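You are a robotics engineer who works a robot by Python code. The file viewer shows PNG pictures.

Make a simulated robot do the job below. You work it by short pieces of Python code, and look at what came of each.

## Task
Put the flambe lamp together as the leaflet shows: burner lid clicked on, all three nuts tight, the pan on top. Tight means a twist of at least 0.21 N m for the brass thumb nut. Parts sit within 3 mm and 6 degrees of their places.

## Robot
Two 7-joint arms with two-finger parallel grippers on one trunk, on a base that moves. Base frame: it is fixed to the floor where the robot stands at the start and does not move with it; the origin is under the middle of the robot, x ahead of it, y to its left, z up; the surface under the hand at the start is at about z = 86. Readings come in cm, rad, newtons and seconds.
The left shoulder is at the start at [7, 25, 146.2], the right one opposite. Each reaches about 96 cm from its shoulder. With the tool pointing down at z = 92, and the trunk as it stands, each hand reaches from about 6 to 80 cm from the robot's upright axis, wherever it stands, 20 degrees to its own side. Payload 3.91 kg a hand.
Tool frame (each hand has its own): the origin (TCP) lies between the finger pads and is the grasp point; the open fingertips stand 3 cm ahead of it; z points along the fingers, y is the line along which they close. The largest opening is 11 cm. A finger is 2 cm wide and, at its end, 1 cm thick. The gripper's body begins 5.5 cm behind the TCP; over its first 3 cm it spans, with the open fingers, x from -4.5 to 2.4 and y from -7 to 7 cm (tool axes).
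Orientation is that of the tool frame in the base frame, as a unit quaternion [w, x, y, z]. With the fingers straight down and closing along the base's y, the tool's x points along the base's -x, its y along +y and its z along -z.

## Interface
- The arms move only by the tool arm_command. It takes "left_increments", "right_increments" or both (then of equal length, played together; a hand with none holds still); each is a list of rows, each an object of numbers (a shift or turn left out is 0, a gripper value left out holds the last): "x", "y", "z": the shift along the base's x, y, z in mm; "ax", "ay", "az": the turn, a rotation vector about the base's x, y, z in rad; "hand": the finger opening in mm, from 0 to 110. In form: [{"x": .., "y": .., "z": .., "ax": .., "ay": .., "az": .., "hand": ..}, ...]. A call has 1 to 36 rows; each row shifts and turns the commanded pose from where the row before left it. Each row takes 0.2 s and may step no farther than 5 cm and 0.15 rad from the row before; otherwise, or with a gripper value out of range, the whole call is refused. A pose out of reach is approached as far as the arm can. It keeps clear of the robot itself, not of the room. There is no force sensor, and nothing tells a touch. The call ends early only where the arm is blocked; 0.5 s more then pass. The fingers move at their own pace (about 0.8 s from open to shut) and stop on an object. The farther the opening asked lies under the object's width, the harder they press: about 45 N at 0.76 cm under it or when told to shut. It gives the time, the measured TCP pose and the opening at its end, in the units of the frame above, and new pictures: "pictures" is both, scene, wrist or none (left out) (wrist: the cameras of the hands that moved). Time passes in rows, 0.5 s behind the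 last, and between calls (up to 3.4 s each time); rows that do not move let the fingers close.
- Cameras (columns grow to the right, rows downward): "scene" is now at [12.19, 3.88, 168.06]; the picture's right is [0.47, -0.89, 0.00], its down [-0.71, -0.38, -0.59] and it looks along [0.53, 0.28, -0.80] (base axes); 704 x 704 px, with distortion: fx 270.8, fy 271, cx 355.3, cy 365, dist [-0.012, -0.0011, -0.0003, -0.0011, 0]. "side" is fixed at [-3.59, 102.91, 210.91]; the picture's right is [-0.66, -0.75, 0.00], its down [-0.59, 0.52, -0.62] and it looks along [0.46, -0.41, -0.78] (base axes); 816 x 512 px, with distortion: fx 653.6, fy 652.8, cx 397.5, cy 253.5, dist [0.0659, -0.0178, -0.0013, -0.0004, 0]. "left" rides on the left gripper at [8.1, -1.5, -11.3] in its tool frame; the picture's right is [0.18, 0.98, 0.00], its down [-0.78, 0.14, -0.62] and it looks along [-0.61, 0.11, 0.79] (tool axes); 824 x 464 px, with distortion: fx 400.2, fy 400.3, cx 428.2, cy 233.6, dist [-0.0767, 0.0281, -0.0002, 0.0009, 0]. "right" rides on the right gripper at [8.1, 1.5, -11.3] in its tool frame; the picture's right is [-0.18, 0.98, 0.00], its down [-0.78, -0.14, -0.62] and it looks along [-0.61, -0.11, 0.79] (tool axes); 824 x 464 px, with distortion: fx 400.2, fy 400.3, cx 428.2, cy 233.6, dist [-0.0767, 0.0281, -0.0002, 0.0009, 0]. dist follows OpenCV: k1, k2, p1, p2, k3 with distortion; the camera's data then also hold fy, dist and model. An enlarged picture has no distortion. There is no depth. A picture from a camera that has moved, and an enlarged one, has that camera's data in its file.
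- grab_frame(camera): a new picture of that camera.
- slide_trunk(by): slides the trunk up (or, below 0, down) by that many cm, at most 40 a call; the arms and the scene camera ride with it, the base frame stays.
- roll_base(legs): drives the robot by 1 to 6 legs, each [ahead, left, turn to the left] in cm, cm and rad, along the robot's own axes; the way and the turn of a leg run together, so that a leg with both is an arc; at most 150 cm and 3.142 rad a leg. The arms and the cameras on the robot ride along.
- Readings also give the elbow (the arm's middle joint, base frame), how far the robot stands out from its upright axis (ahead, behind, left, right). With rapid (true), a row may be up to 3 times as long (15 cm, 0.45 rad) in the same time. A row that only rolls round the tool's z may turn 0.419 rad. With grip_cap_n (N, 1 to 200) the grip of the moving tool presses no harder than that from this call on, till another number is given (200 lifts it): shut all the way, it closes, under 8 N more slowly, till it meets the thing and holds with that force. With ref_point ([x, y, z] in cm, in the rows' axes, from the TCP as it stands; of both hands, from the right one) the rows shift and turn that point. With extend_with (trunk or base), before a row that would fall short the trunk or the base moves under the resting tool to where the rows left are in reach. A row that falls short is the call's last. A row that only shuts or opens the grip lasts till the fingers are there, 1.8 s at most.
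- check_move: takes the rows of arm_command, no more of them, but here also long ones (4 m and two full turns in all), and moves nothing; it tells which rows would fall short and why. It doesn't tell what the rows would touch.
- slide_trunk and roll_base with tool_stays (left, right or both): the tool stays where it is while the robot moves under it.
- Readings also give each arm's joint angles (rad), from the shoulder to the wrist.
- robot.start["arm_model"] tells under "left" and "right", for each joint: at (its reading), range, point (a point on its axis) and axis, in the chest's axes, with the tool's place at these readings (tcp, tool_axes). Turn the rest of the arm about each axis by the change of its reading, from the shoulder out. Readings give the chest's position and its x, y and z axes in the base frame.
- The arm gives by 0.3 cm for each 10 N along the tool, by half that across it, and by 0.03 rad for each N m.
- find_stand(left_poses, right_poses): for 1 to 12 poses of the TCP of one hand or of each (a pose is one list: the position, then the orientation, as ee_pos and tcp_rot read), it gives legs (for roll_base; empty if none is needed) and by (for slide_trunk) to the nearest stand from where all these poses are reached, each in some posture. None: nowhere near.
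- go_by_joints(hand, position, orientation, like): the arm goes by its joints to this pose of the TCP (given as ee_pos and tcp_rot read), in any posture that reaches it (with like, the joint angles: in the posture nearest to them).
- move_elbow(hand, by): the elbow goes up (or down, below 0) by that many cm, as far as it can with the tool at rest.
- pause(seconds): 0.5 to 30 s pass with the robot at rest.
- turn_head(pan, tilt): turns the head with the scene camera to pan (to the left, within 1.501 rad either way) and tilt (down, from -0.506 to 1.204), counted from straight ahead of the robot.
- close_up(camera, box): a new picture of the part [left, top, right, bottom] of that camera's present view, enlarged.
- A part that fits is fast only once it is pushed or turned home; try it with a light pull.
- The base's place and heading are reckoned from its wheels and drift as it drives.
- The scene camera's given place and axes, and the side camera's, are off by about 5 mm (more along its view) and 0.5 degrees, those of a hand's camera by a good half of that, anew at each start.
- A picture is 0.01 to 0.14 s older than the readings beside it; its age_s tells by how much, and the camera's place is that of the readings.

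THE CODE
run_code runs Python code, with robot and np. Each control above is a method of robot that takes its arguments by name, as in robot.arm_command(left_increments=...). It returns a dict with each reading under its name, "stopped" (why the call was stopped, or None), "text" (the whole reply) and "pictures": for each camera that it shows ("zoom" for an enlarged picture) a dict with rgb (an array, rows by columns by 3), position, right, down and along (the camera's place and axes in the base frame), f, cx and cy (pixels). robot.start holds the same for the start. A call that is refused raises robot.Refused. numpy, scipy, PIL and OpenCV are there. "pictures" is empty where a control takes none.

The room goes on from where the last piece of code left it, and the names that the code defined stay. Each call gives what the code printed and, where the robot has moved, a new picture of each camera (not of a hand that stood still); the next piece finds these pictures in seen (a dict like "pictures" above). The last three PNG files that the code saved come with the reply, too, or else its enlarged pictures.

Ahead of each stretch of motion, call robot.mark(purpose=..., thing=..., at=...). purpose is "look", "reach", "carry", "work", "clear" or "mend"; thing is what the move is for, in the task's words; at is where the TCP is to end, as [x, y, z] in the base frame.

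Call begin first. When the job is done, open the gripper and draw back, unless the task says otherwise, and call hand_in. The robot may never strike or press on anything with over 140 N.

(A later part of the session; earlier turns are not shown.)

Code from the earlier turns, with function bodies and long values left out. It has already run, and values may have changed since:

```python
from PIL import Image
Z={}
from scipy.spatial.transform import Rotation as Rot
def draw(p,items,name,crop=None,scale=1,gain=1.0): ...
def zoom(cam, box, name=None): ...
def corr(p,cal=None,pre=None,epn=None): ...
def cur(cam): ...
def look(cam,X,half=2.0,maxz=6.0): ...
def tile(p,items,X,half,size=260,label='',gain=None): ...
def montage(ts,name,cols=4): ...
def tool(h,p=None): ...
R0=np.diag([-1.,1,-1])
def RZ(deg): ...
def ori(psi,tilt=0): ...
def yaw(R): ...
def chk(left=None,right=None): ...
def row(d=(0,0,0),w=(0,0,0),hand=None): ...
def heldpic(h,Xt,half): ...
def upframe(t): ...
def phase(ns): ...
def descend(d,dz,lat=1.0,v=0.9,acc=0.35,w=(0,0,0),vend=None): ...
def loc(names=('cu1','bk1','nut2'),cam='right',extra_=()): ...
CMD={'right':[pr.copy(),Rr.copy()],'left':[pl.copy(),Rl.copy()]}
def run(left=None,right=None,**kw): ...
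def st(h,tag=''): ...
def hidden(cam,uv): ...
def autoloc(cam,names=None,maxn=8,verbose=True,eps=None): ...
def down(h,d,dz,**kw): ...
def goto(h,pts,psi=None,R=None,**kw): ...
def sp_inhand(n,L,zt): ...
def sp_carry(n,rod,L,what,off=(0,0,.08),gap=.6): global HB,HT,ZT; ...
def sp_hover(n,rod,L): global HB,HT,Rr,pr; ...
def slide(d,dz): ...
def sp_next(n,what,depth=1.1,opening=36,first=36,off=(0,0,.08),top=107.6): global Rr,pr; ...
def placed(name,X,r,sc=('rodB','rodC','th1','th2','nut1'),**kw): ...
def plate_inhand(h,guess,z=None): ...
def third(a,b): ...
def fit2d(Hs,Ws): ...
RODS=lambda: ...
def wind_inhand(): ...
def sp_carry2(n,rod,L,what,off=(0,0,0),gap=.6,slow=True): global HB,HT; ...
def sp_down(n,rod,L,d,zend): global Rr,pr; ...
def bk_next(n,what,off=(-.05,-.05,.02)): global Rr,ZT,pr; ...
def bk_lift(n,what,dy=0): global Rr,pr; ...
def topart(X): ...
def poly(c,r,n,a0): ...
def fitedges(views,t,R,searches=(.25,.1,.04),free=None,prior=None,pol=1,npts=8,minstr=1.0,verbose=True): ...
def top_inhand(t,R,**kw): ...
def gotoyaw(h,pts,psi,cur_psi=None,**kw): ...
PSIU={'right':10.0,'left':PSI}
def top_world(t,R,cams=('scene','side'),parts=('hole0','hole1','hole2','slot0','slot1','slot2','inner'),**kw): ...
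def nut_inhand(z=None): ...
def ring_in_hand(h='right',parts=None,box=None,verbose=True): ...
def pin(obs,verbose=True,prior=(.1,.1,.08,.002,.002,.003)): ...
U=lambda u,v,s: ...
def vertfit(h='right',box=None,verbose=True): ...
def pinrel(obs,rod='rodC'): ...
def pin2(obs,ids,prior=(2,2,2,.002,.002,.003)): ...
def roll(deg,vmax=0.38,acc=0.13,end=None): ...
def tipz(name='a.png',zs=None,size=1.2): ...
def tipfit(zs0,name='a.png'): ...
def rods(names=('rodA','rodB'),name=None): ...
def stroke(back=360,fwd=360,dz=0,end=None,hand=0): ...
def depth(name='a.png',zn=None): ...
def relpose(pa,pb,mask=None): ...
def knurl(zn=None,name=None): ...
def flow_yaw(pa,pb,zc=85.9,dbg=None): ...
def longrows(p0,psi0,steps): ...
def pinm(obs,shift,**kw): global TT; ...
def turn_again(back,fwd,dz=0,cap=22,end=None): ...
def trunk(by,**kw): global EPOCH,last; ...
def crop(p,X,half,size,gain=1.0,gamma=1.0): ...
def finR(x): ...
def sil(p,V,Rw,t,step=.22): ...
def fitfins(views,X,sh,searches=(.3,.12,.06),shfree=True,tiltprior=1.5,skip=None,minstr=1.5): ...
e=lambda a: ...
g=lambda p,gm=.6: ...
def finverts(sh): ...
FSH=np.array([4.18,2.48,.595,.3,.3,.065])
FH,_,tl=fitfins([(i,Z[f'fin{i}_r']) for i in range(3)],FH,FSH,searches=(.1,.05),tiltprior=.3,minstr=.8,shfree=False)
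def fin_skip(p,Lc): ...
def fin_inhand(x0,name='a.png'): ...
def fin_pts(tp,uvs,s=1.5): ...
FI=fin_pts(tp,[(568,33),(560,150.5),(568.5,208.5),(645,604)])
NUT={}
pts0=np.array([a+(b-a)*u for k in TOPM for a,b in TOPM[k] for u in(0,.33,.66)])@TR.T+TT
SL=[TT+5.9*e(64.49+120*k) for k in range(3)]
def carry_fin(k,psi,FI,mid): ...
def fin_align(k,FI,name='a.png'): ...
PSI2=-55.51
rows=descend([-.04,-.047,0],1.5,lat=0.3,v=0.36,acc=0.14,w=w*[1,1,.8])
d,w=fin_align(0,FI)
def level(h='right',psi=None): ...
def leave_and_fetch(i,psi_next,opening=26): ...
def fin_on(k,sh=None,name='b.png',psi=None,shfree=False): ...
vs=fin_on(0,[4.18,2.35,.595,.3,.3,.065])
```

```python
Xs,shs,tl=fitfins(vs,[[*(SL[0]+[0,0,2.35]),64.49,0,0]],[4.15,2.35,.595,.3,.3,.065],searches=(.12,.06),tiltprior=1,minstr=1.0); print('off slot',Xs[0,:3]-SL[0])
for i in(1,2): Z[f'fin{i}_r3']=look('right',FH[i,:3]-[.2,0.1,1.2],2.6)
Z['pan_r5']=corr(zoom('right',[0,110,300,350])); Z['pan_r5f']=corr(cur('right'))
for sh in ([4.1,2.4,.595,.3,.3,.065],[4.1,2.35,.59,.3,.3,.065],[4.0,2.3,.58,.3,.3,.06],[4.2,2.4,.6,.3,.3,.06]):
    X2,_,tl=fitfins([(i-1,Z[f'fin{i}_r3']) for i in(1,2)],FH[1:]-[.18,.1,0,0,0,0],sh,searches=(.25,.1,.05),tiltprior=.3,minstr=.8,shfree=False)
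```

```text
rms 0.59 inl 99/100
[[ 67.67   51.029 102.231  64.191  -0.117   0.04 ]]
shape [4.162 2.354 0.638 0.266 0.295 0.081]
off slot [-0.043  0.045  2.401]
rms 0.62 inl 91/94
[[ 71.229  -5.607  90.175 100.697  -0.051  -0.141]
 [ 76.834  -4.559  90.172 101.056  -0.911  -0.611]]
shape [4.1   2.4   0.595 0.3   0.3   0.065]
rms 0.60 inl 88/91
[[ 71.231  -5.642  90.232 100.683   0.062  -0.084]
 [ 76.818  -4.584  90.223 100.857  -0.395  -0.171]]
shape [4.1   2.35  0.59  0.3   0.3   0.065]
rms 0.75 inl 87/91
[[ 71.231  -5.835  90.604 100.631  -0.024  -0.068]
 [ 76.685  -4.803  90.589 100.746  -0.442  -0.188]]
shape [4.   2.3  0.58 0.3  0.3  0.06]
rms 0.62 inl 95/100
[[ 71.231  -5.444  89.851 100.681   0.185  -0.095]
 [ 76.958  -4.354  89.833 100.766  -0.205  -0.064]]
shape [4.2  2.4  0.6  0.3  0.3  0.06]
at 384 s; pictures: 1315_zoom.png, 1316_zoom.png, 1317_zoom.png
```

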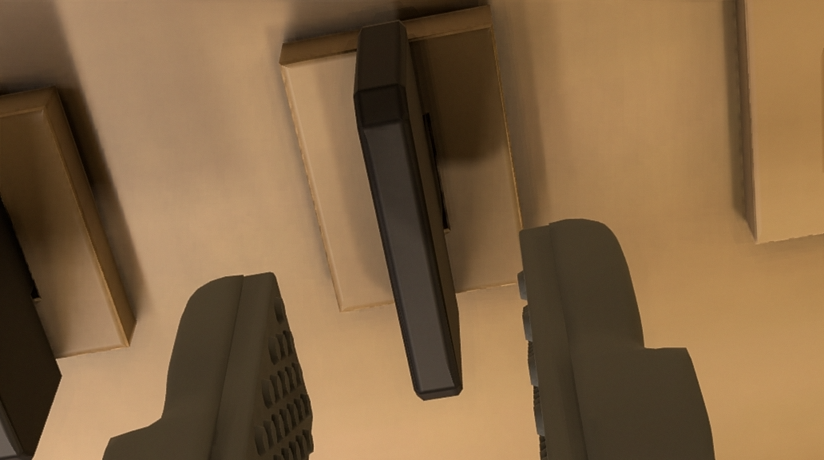

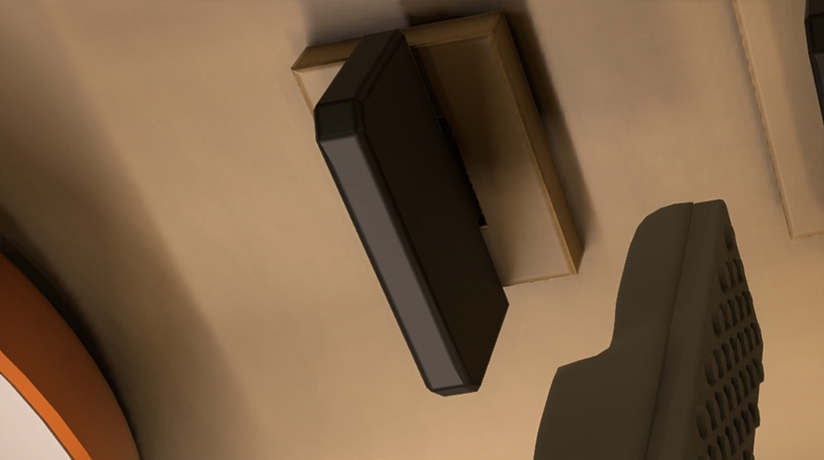

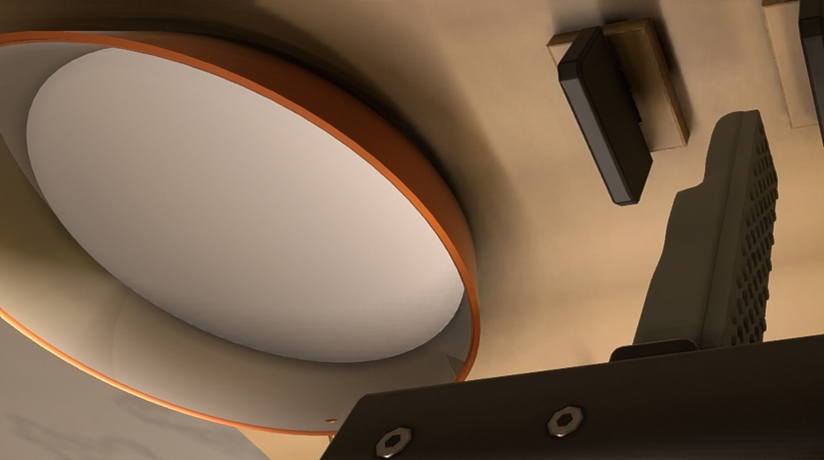

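```python
FSH=np.array([4.155,2.37,.595,.29,.29,.065])
X2,_,tl=fitfins([(i-1,Z[f'fin{i}_r3']) for i in(1,2)],X2,FSH,searches=(.15,.1,.05),tiltprior=.3,minstr=.8,shfree=False)
p,R=tool('right'); print('fin in hand',R0@R.T@(X2[0,:3]-p))
robot.mark(purpose='reach',thing='second pan support',at=[X2[0,0],X2[0,1],90.95])
d=X2[0,:3]-p; dz=-(d[2]+0.92)
rows=descend(d,dz,lat=1.2)+[row(),{'hand':0.}]
run(right=rows,grip_cap_n=200)
p,R=st('right','fin1 grip')
tp=upframe(heldpic('right',R0@np.array([0,0,-2.15]),2.5)); draw(tp,[],'a.png',scale=1.5,gain=1.8)
Z['fin2_r4']=look('right',X2[1,:3]-[0,0,1.2],2.6)
X3,_,tl=fitfins([(0,Z['fin2_r4'])],X2[1:],FSH,searches=(.25,.1,.05),tiltprior=.3,minstr=.8,shfree=False)
print('by neighbour',R0@R.T@(X2[0,:3]+X3[0,:3]-X2[1,:3]-p))
Z['pan_r6']=corr(zoom('right',[0,140,300,400])); Z['pan_r6f']=corr(cur('right'))
```

```text
rms 0.55 inl 95/100
[[ 71.233  -5.533  90.014 100.692   0.172  -0.101]
 [ 76.896  -4.461  90.011 100.81   -0.137  -0.086]]
shape [4.155 2.37  0.595 0.29  0.29  0.065]
fin in hand [-0.184  0.033 -4.116]
t 385.5 rows 8 stopped None chest [12.81, 36.26, 135.91]
right tcp [71.376 -5.44  91.002] yaw 100.73 tilt [1.3 1.2] | act-cmd [-0.087 -0.007 -0.001] [ 1.3  1.2 -1.2] w 0.5 q [0.866, 1.227, -1.349, 1.585, 1.321, -1.129, -1.196]
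rms 0.54 inl 47/50
[[ 76.991  -4.362  90.038 100.939  -0.303  -0.109]]
shape [4.155 2.37  0.595 0.29  0.29  0.065]
by neighbour [ 0.013  0.046 -0.961]
at 386 s; pictures: scene, right, side, a.png
```

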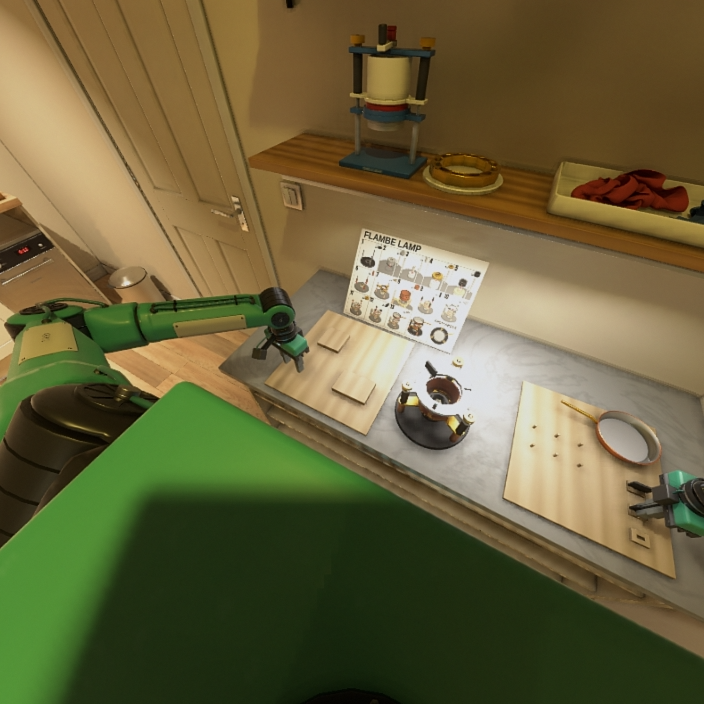

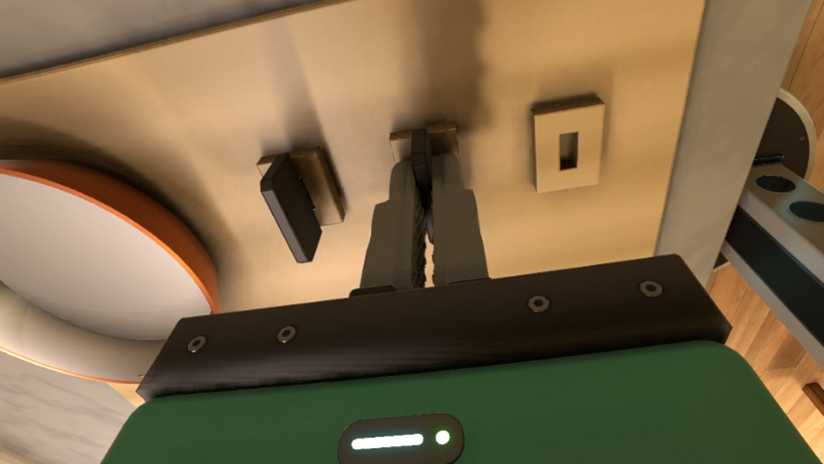

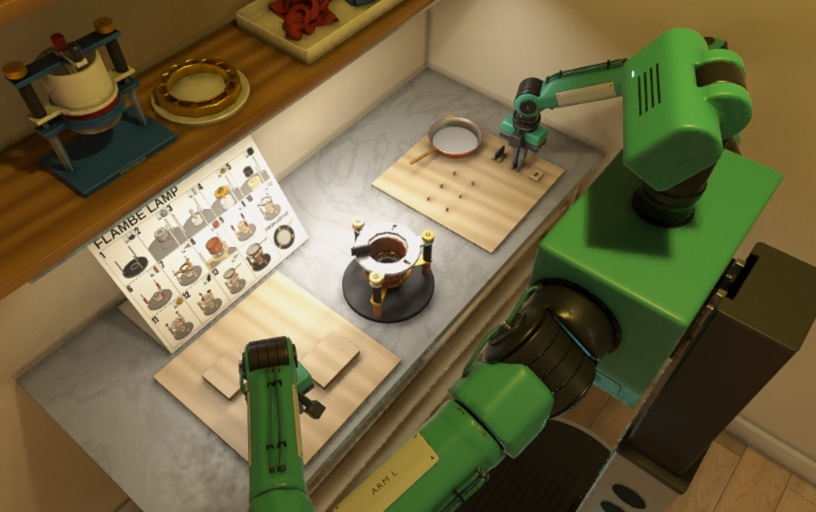

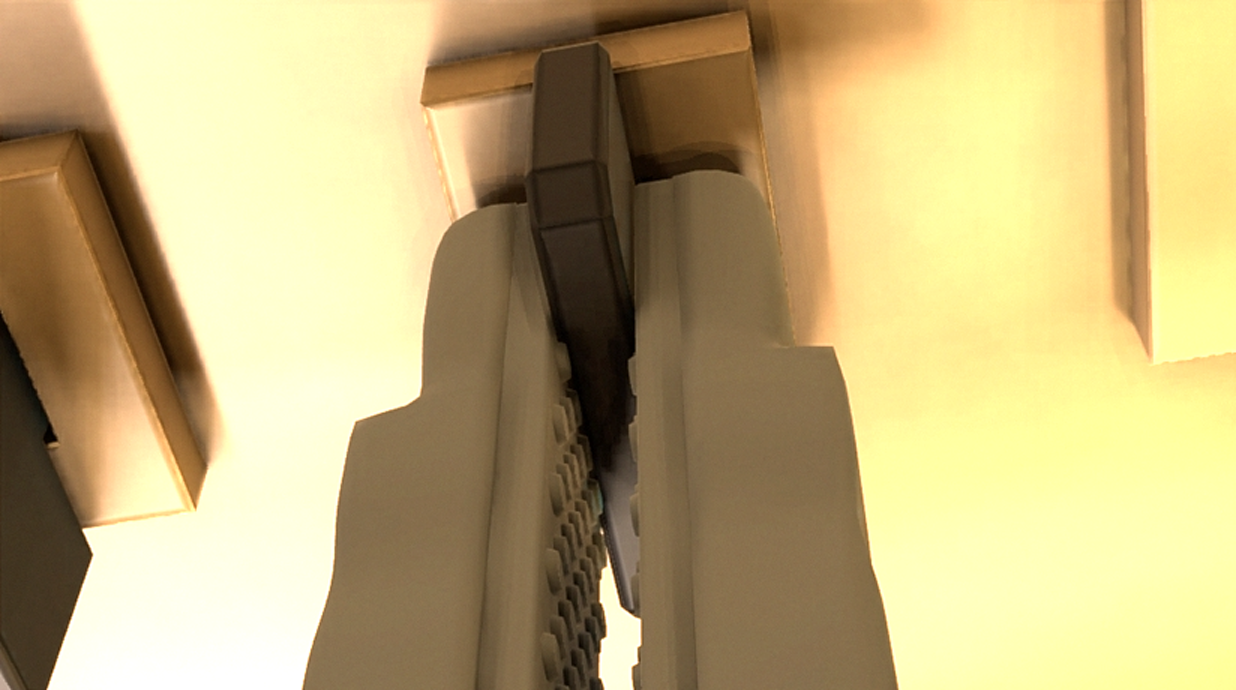

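```python
FI=fin_pts(tp,[(570,47),(563,165),(571.5,223),(647,615)])
def carry_fin(k,psi,FI,mid):
    p0=CMD['right'][0]; T=SL[k]-RZ(psi)@np.array([FI[0],FI[1],0])+[.1,-.03,0]; z=99.83+.5+.72+FSH[1]-FI[2]
    rows=gotoyaw('right',[[p0[0],p0[1],p0[2]+8],mid,[T[0],T[1],107.2],[T[0],T[1],z]],psi,blend=4,v=3.8,acc=0.9,vend=(1.3,0.8),rot=(0.1,.9))
    P=p0+np.cumsum([[q['x'],q['y'],q['z']] for q in rows],0)/10; print(P[:3],P[-8:])
    return rows
def fin_align(k,FI,psi,name='a.png'):
    ts=autoloc('right',list(NUT))
    p,R=st('right','resected'); tab=p+R@R0@(FI[:3]+[0,0,-FSH[1]-.7]); d=SL[k]-tab
    w=Rot.from_matrix(ori(psi)@R.T).as_rotvec()
    print('tab to slot',d,'in hand axes',RZ(-psi)@d,'turn',(w*1000).round(1))
    tp=upframe(heldpic('right',R0@np.array([-.6,0,-3]),1.6))
    draw(tp,[finverts(FSH)@finR(FI).T+FI[:3],(pts0-p)@R@R0],name,scale=1.2,gain=1.0)
    tl=[]
    for c in('side','scene'):
        q=look(c,SL[k]+[0,0,1],2.6); tl.append(tile(q,[(finverts(FSH)@finR(FI).T+FI[:3])@(R@R0).T+p],SL[k]+[0,0,1.2],2.4,500,gain=1.5))
    montage(tl,'b.png',2)
    return d,w
robot.mark(purpose='carry',thing='second pan support',at=[SL[1][0],SL[1][1],103.2])
rows=carry_fin(1,184.49,FI,[63.5,28,107.2]); r=chk(right=rows)
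if 'every row' in r['text']:
    run(right=rows); d,w=fin_align(1,FI,184.49)
```

```text
in hand [-0.028 -0.008 -0.904 -0.081  0.105 -0.115] res [-0.2 -0.1  0.6  1.  -0.5 -0.8  0.6 -0.   0.4 -0.2  0.3 -0.2  0.3] sd [0.022 0.014 0.041 0.354 0.234 0.228]
[[71.463 -5.433 91.469]
 [71.463 -5.433 92.77 ]
 [71.463 -5.433 94.905]] [[ 62.348  32.777 107.2  ]
 [ 61.49   36.335 107.2  ]
 [ 60.654  39.802 107.2  ]
 [ 59.987  42.567 107.12 ]
 [ 59.545  44.399 106.476]
 [ 59.386  45.061 105.54 ]
 [ 59.363  45.157 104.779]
 [ 59.363  45.157 104.324]]
22 every row is in reach
t 390.8 rows 22 stopped None chest [12.93, 36.45, 136.33]
resect right [-0.062 -0.049 -0.051] [-0.413  0.585  0.05 ] sd [0.028 0.024 0.014] {'nutC': 0.1, 'nutB': 0.2}
right tcp [ 59.403  45.097 104.302] yaw -175.78 tilt [-2.4  5.3] | act-cmd [ 0.041 -0.06  -0.022] [-2.4  5.3 -4.7] w 0.49 q [1.178, 0.333, -1.475, 1.855, 1.208, -1.637, -1.552]
tab to slot [-0.12   0.1   -0.498] in hand axes [ 0.111 -0.109 -0.498] turn [ 2.4 -5.3  4.7]
at 391 s; pictures: scene, right, side, a.png, b.png
```

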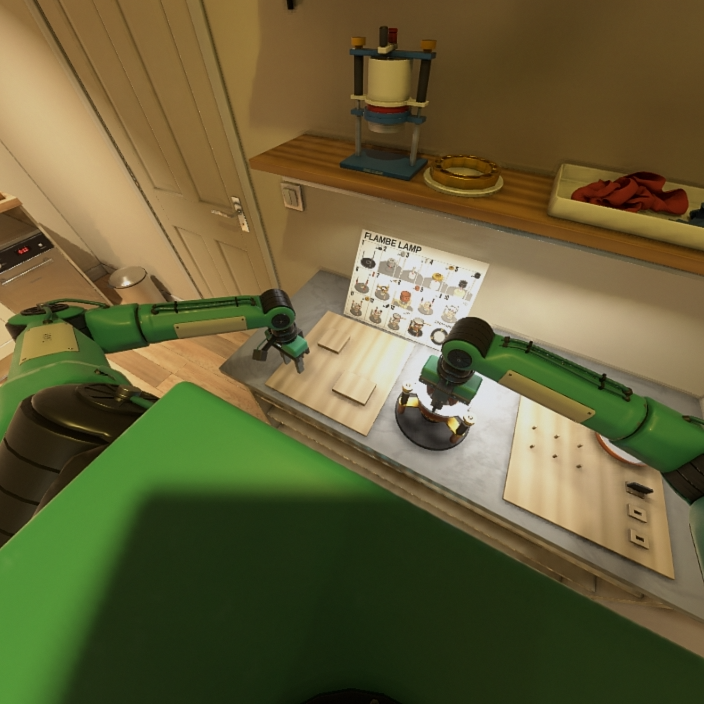

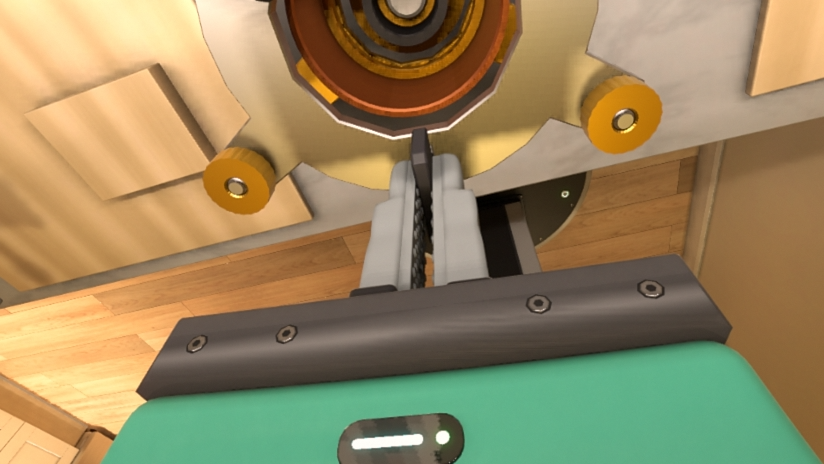

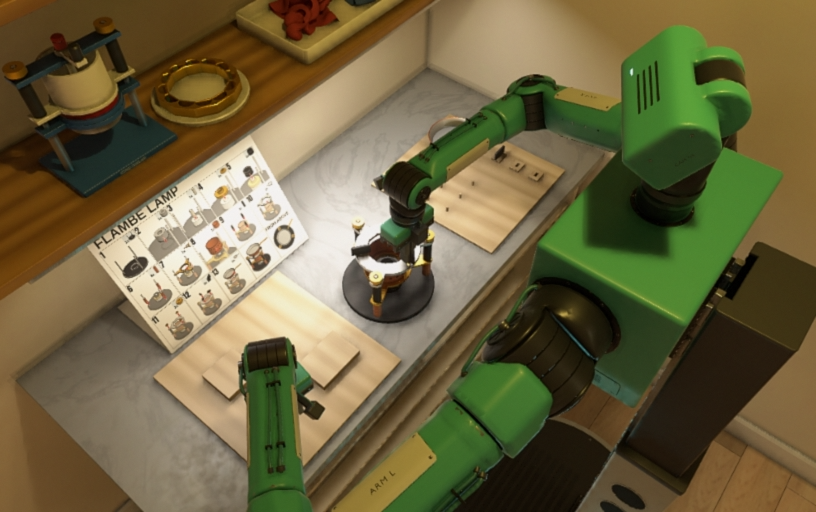

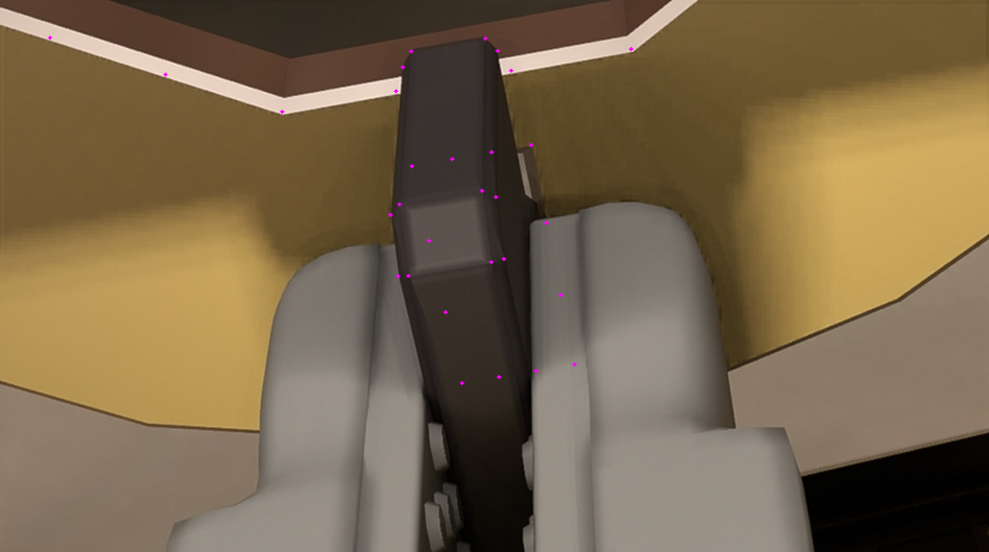

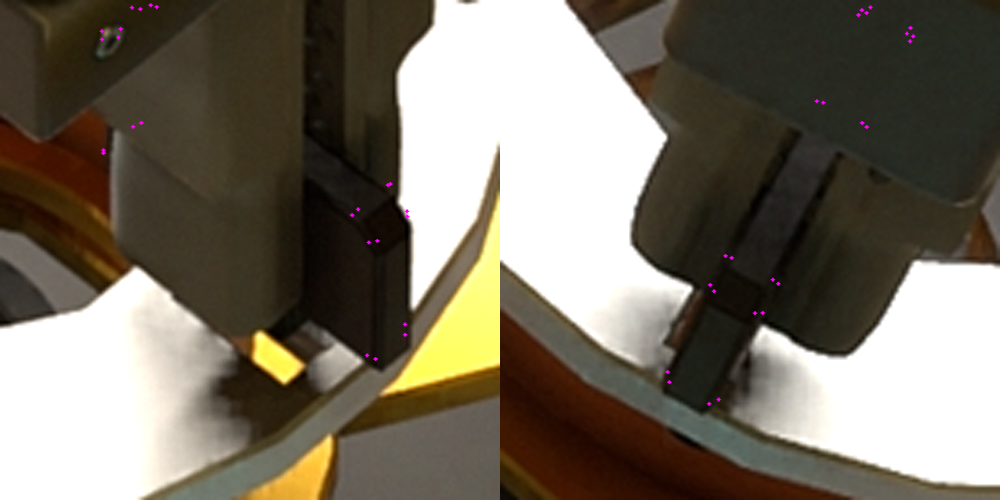

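```python
FI[0]=.045; FI[2]=-.97
rows=descend([-.06,.095,0],1.33,lat=0.25,v=0.34,acc=0.13,w=w*[.6,.6,.7])
run(right=rows); PSIU['right']=yaw(CMD['right'][1])%360
d,w=fin_align(1,FI,184.49)
```

```text
t 392.2 rows 6 stopped None chest [12.9, 36.43, 136.34]
resect right [-0.003  0.047 -0.013] [ 0.292  0.086 -0.177] sd [0.027 0.022 0.013] {'nutC': 0.1, 'nutB': 0.1}
right tcp [ 59.269  45.192 103.255] yaw -175.24 tilt [ 2.2 -3.3] | act-cmd [-0.034 -0.06   0.26 ] [ 0.8 -0.1  1.4] w 0.49 q [1.164, 0.332, -1.489, 1.848, 1.183, -1.62, -1.56]
tab to slot [ 0.053 -0.008  0.615] in hand axes [-0.052  0.012  0.615] turn [-2.2  3.3 -4.7]
at 392 s; pictures: scene, right, side, a.png, b.png
```

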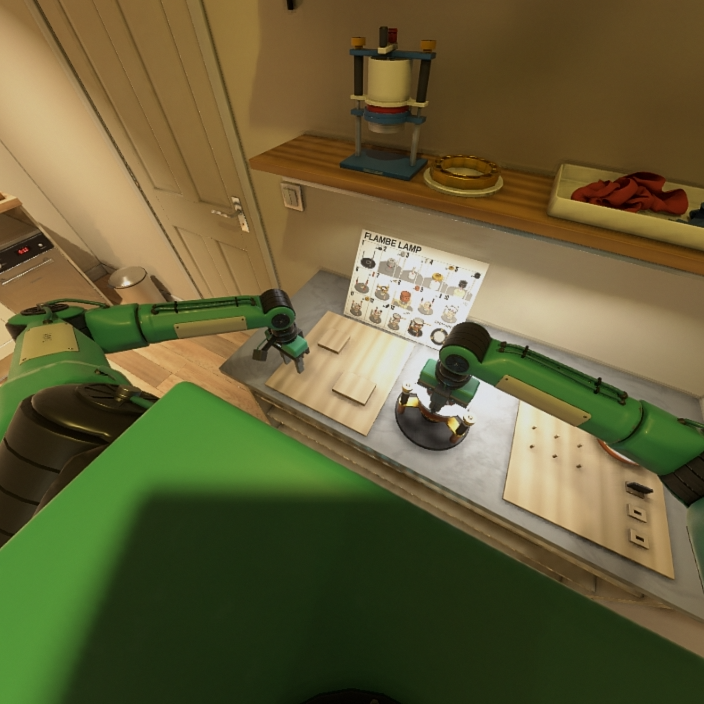

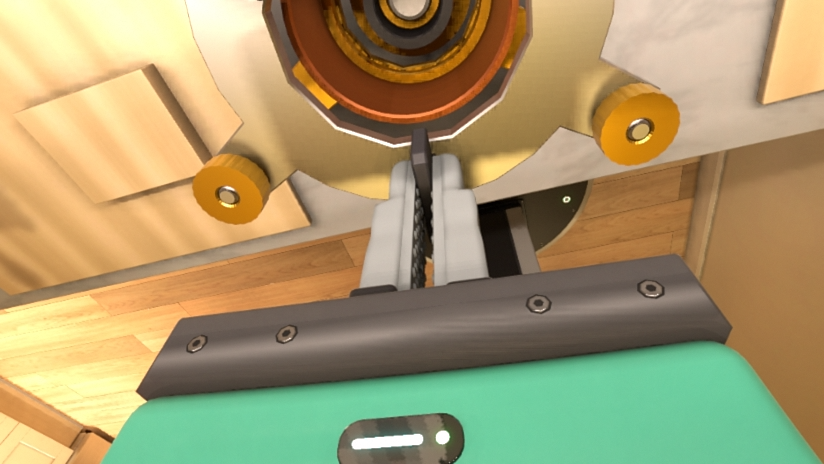

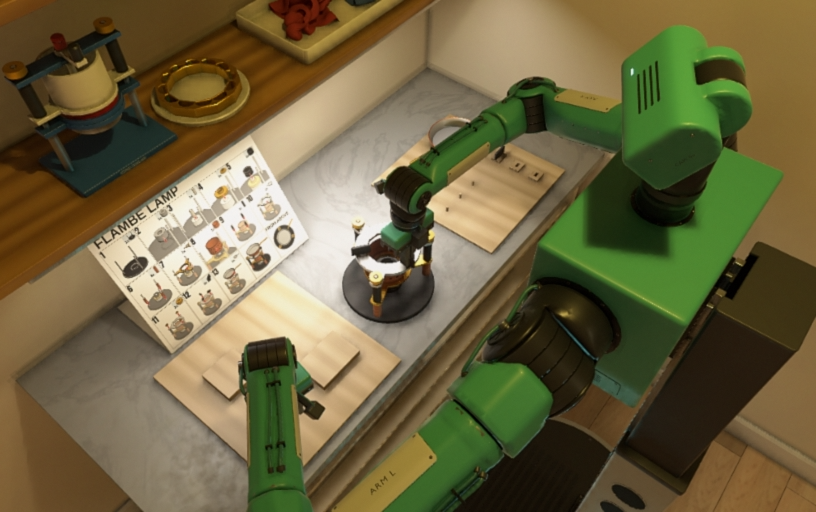

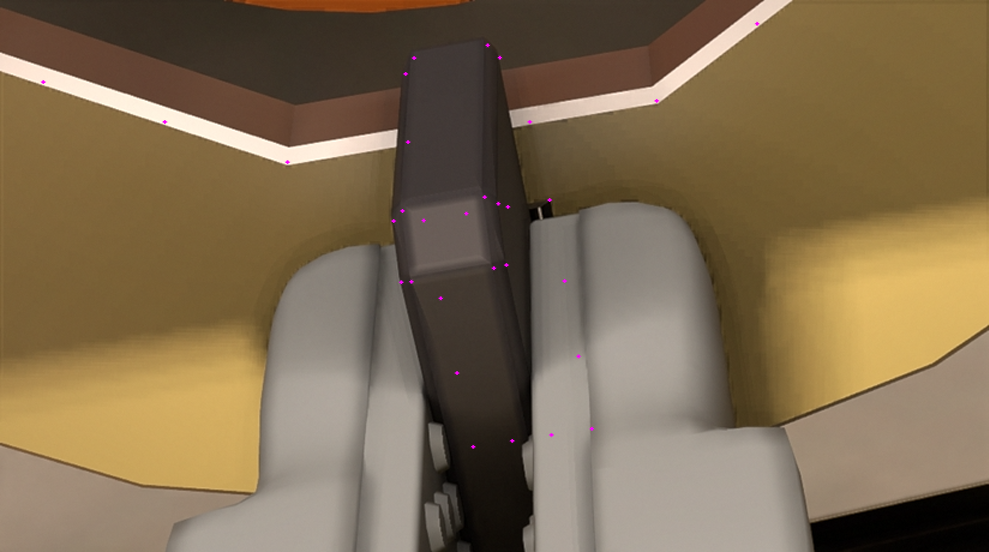

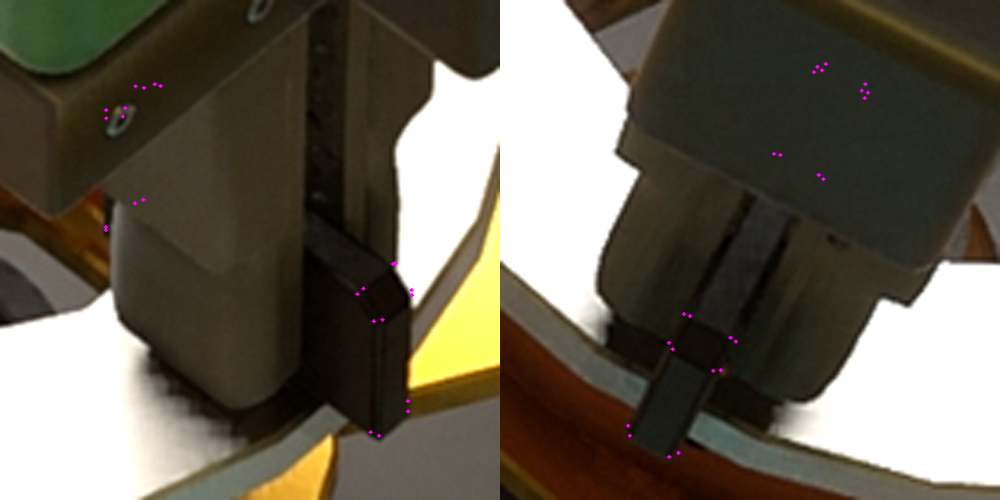

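```python
def leave_and_fetch(G,psi_next,opening=26):
    run(right=[row([0,0,.15],hand=opening),row(hand=opening)],quiet=True)
    p0=CMD['right'][0]; w0=level()
    robot.mark(purpose='reach',thing='third pan support',at=[G[0],G[1],91.0])
    rows=gotoyaw('right',[[p0[0],p0[1],107.6],[(p0[0]*.65+G[0]*.35),29,106.5],[G[0],G[1],100.5],[G[0],G[1],94.2]],psi_next,blend=3.5,vend=(1.5,1.0),rot=(0.1,.85))
    P=p0+np.cumsum([[q['x'],q['y'],q['z']] for q in rows],0)/10; print(P[:5])
    k=len(rows)-2; wv=RZ(psi_next-yaw(CMD['right'][1]))@w0; rows[k]['ax']+=float(wv[0]); rows[k]['ay']+=float(wv[1])
    r=chk(right=rows)
    if 'every row' in r['text']: run(right=rows)
    return st('right','fin hover')
robot.mark(purpose='clear',thing='second pan support',at=[SL[1][0],SL[1][1],107.5])
p,R=leave_and_fetch(np.array([77.1,-4.35,90]),100.8)
vs=fin_on(1); Xs,_,tl=fitfins(vs,[[*(SL[1]+[0,0,2.38]),184.49,0,0]],FSH,searches=(.12,.06),tiltprior=1,minstr=1.0,shfree=False); print('off slot',Xs[0,:3]-SL[1])
Z['fin2_r5']=look('right',X3[0,:3]-[0,0,1.2],2.6)
X4,_,tl=fitfins([(0,Z['fin2_r5'])],X3,FSH,searches=(.25,.1,.05),tiltprior=.3,minstr=.8,shfree=False); montage(tl,'a.png',1)
print('fin in hand',R0@R.T@(X4[0,:3]-p))
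Z['pan_r7']=corr(zoom('right',[0,90,360,340])); Z['pan_r7f']=corr(cur('right'))
```

```text
[[ 59.303  45.252 103.834]
 [ 59.402  44.994 105.766]
 [ 60.326  42.581 107.383]
 [ 61.758  38.845 107.166]
 [ 63.192  35.104 106.913]]
20 every row is in reach
t 398.6 rows 20 stopped None chest [12.83, 36.26, 136.12]
right tcp [77.028 -4.361 94.3  ] yaw 100.86 tilt [-1.4  3. ] | act-cmd [-0.072 -0.011  0.1  ] [-1.4  3.   1.1] w 2.55 q [0.944, 1.131, -1.293, 1.456, 1.342, -1.25, -1.262]
rms 1.02 inl 75/80
[[ 59.219  45.223 102.233 184.836   0.189   0.124]]
shape [4.155 2.37  0.595 0.29  0.29  0.065]
off slot [-0.072  0.026  2.403]
rms 0.53 inl 46/50
[[ 76.987  -4.369  90.045 100.625   0.144  -0.102]]
shape [4.155 2.37  0.595 0.29  0.29  0.065]
fin in hand [ 0.003  0.028 -4.255]
at 399 s; pictures: scene, right, side, b.png, a.png
```

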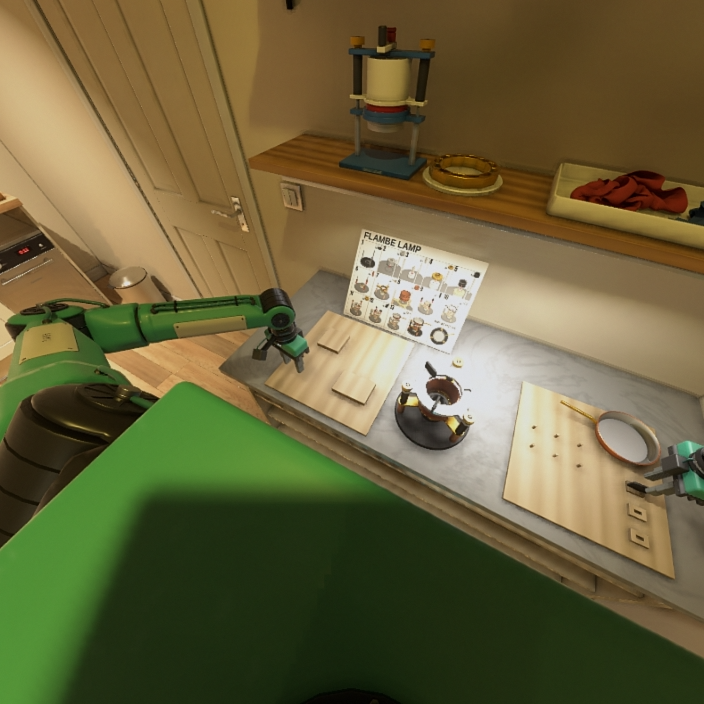

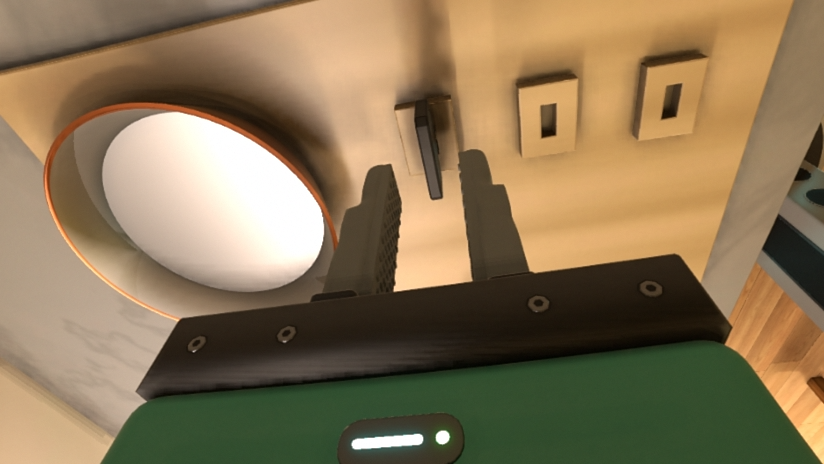

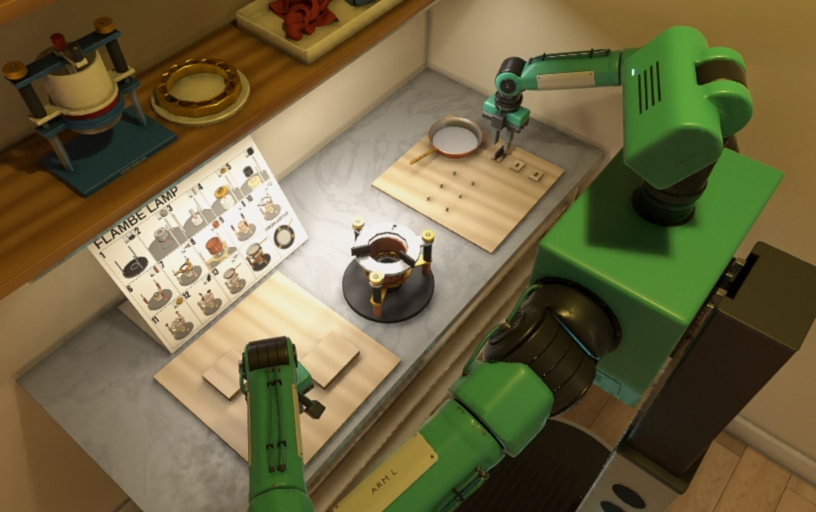

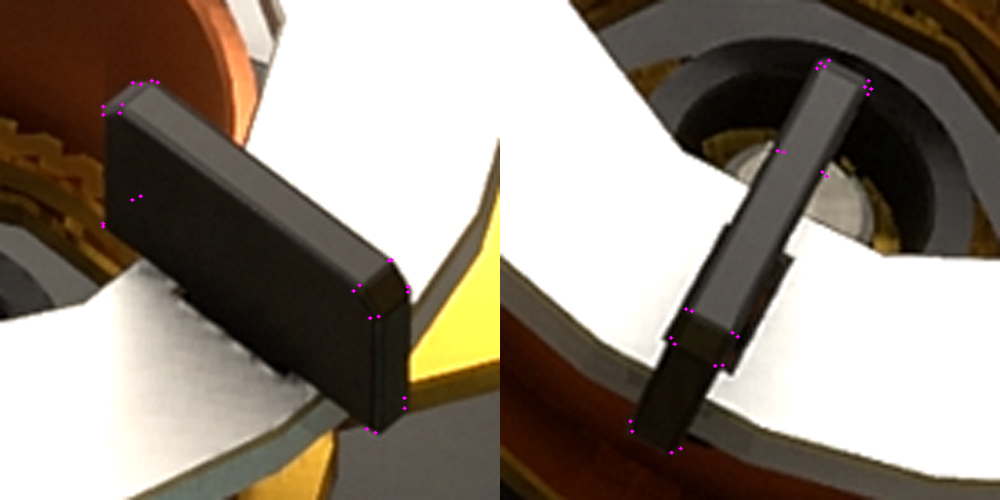

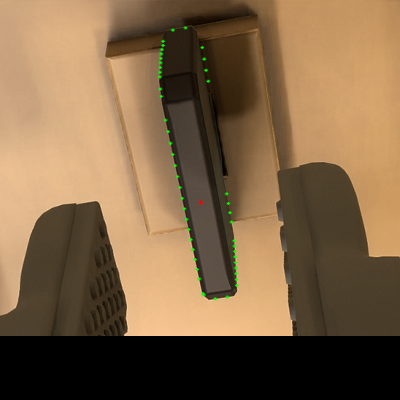

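```python
d=X4[0,:3]-p; dz=-(d[2]+0.95)
run(right=descend(d,dz,lat=1.2)+[row(),{'hand':0.}],grip_cap_n=200)
p,R=st('right','fin2 grip')
tp=upframe(heldpic('right',R0@np.array([0,0,-2.15]),2.5)); draw(tp,[],'a.png',scale=1.5,gain=1.8)
Z['pan_r8']=corr(zoom('right',[0,120,360,380])); Z['pan_r8f']=corr(cur('right'))
```

```text
t 400.6 rows 8 stopped None chest [12.82, 36.26, 136.12]
right tcp [76.946 -4.463 90.935] yaw 100.99 tilt [2.9 0.6] | act-cmd [-0.113 -0.105  0.04 ] [2.9 0.6 3.3] w 0.48 q [0.901, 1.096, -1.3, 1.401, 1.328, -1.192, -1.278]
at 401 s; pictures: scene, right, side, a.png
```

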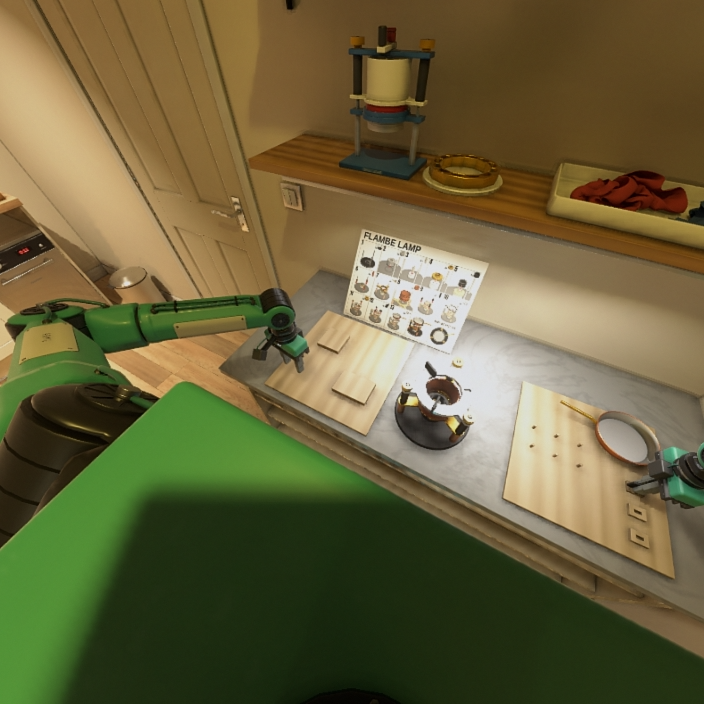

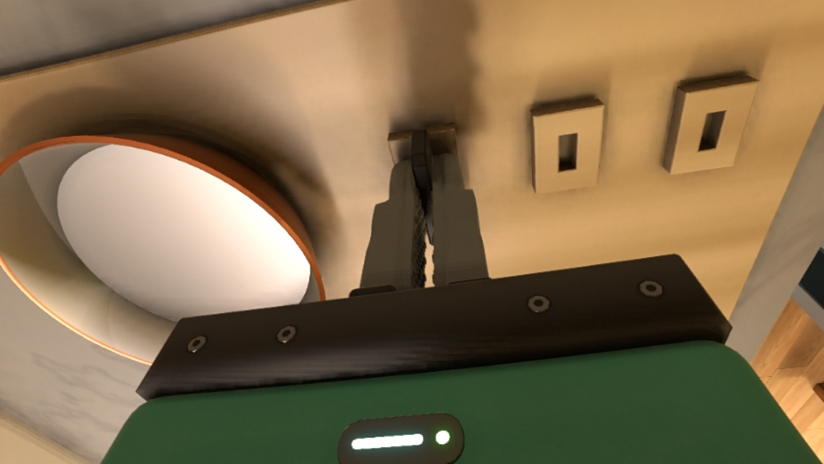

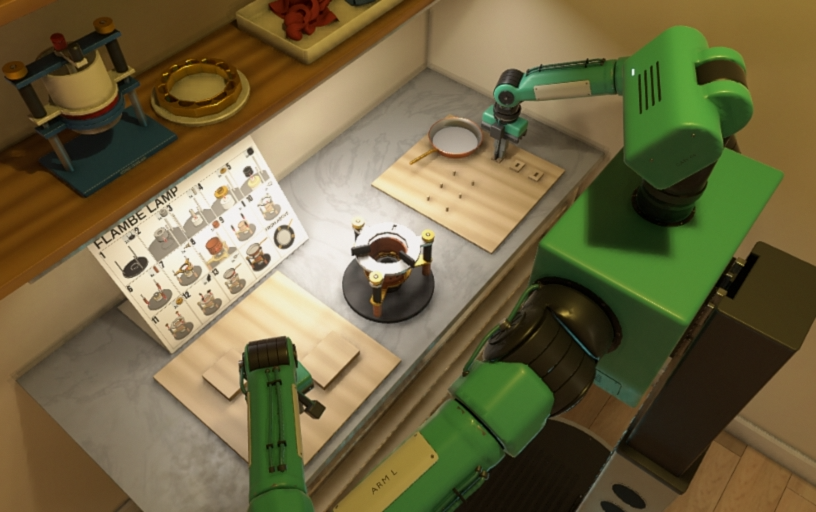

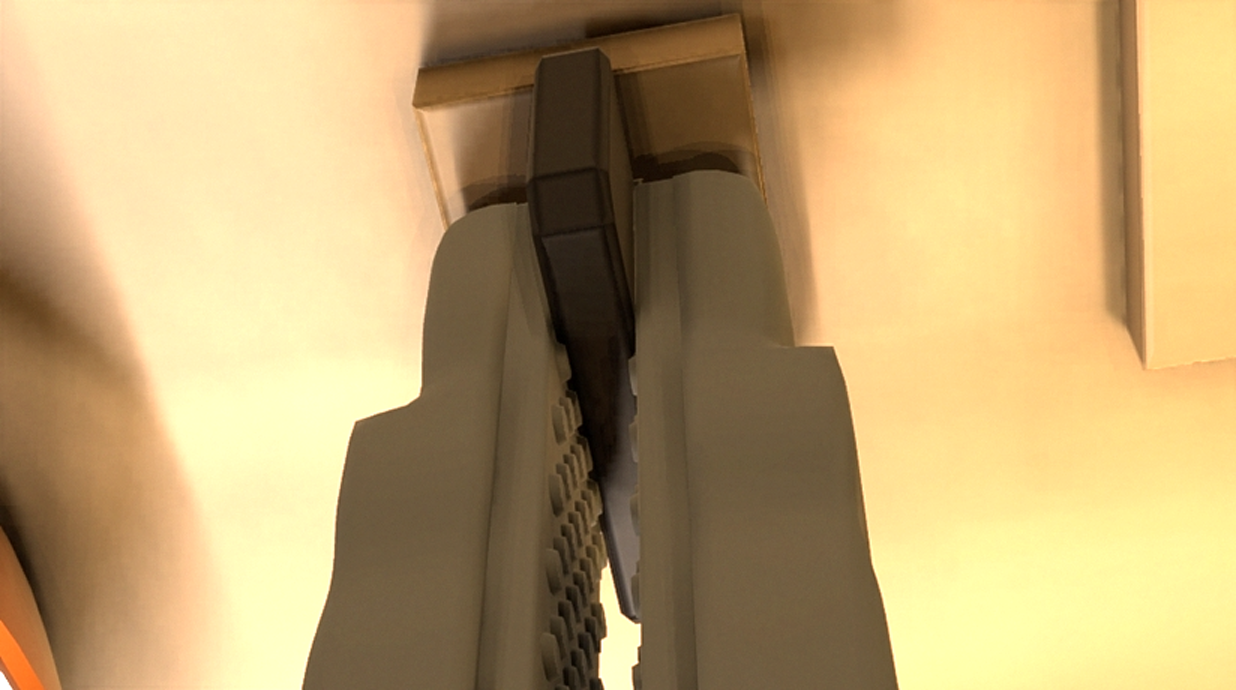

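```python
FI=fin_pts(tp,[(571,53),(564,173),(572.5,231),(648,622)])
FI[0]+=.055; FI[2]-=.08; print(FI)
robot.mark(purpose='carry',thing='third pan support',at=[SL[2][0],SL[2][1],103.2])
p0=CMD['right'][0]; T=SL[2]-RZ(-55.51)@np.array([FI[0],FI[1],0])+[.1,0,0]; z=99.83+.55+.72+FSH[1]-FI[2]
rows=gotoyaw('right',[[p0[0],p0[1],p0[2]+8],[71.5,25,106.5],[T[0],T[1],106.8],[T[0],T[1],z]],-55.51,blend=4,v=3.8,acc=0.9,vend=(1.3,0.8),rot=(0.05,.93))
P=p0+np.cumsum([[q['x'],q['y'],q['z']] for q in rows],0)/10; print(np.c_[P,np.degrees(np.cumsum([q['az'] for q in rows]))][[0,1,2,3,4,-6,-5,-4,-3,-2,-1]])
r=chk(right=rows)
if 'every row' in r['text']:
    run(right=rows); d,w=fin_align(2,FI,-55.51)
```

```text
in hand [ 0.002 -0.006 -0.844 -0.103  0.141  0.004] res [-0.3  0.1  0.6  0.8 -0.5 -0.8  0.6 -0.1  0.5 -0.3  0.4  0.   0.7] sd [0.022 0.014 0.041 0.354 0.234 0.228]
[ 0.057 -0.006 -0.924 -0.103  0.141  0.004]
[[  77.059   -4.358   91.396   -0.   ]
 [  77.059   -4.358   92.789   -0.   ]
 [  77.058   -4.351   95.061   -2.869]
 [  76.931   -3.684   97.708   -9.36 ]
 [  76.537   -1.602   99.511  -17.054]
 [  69.696   34.812  106.686 -148.245]
 [  69.196   37.526  106.723 -154.519]
 [  68.808   39.639  106.39  -156.31 ]
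 [  68.624   40.637  105.639 -156.31 ]
 [  68.587   40.843  104.877 -156.31 ]
 [  68.586   40.846  104.394 -156.31 ]]
27 every row is in reach
t 406.9 rows 27 stopped None chest [12.95, 36.37, 136.1]
resect right [-0.058 -0.2   -0.048] [-1.469  0.307  0.813] sd [0.028 0.024 0.014] {'nutA': 0.4, 'nutC': 0.0}
right tcp [ 68.674  40.993 104.481] yaw -55.20 tilt [-2.3 -5.7] | act-cmd [0.088 0.146 0.086] [-2.4 -5.7  5.4] w 0.47 q [1.068, 0.391, -1.243, 1.698, 1.11, -1.735, 2.327]
tab to slot [-0.212 -0.137 -0.657] in hand axes [-0.007 -0.252 -0.657] turn [ 2.4  5.7 -5.4]
at 407 s; pictures: scene, right, side, a.png, b.png
```

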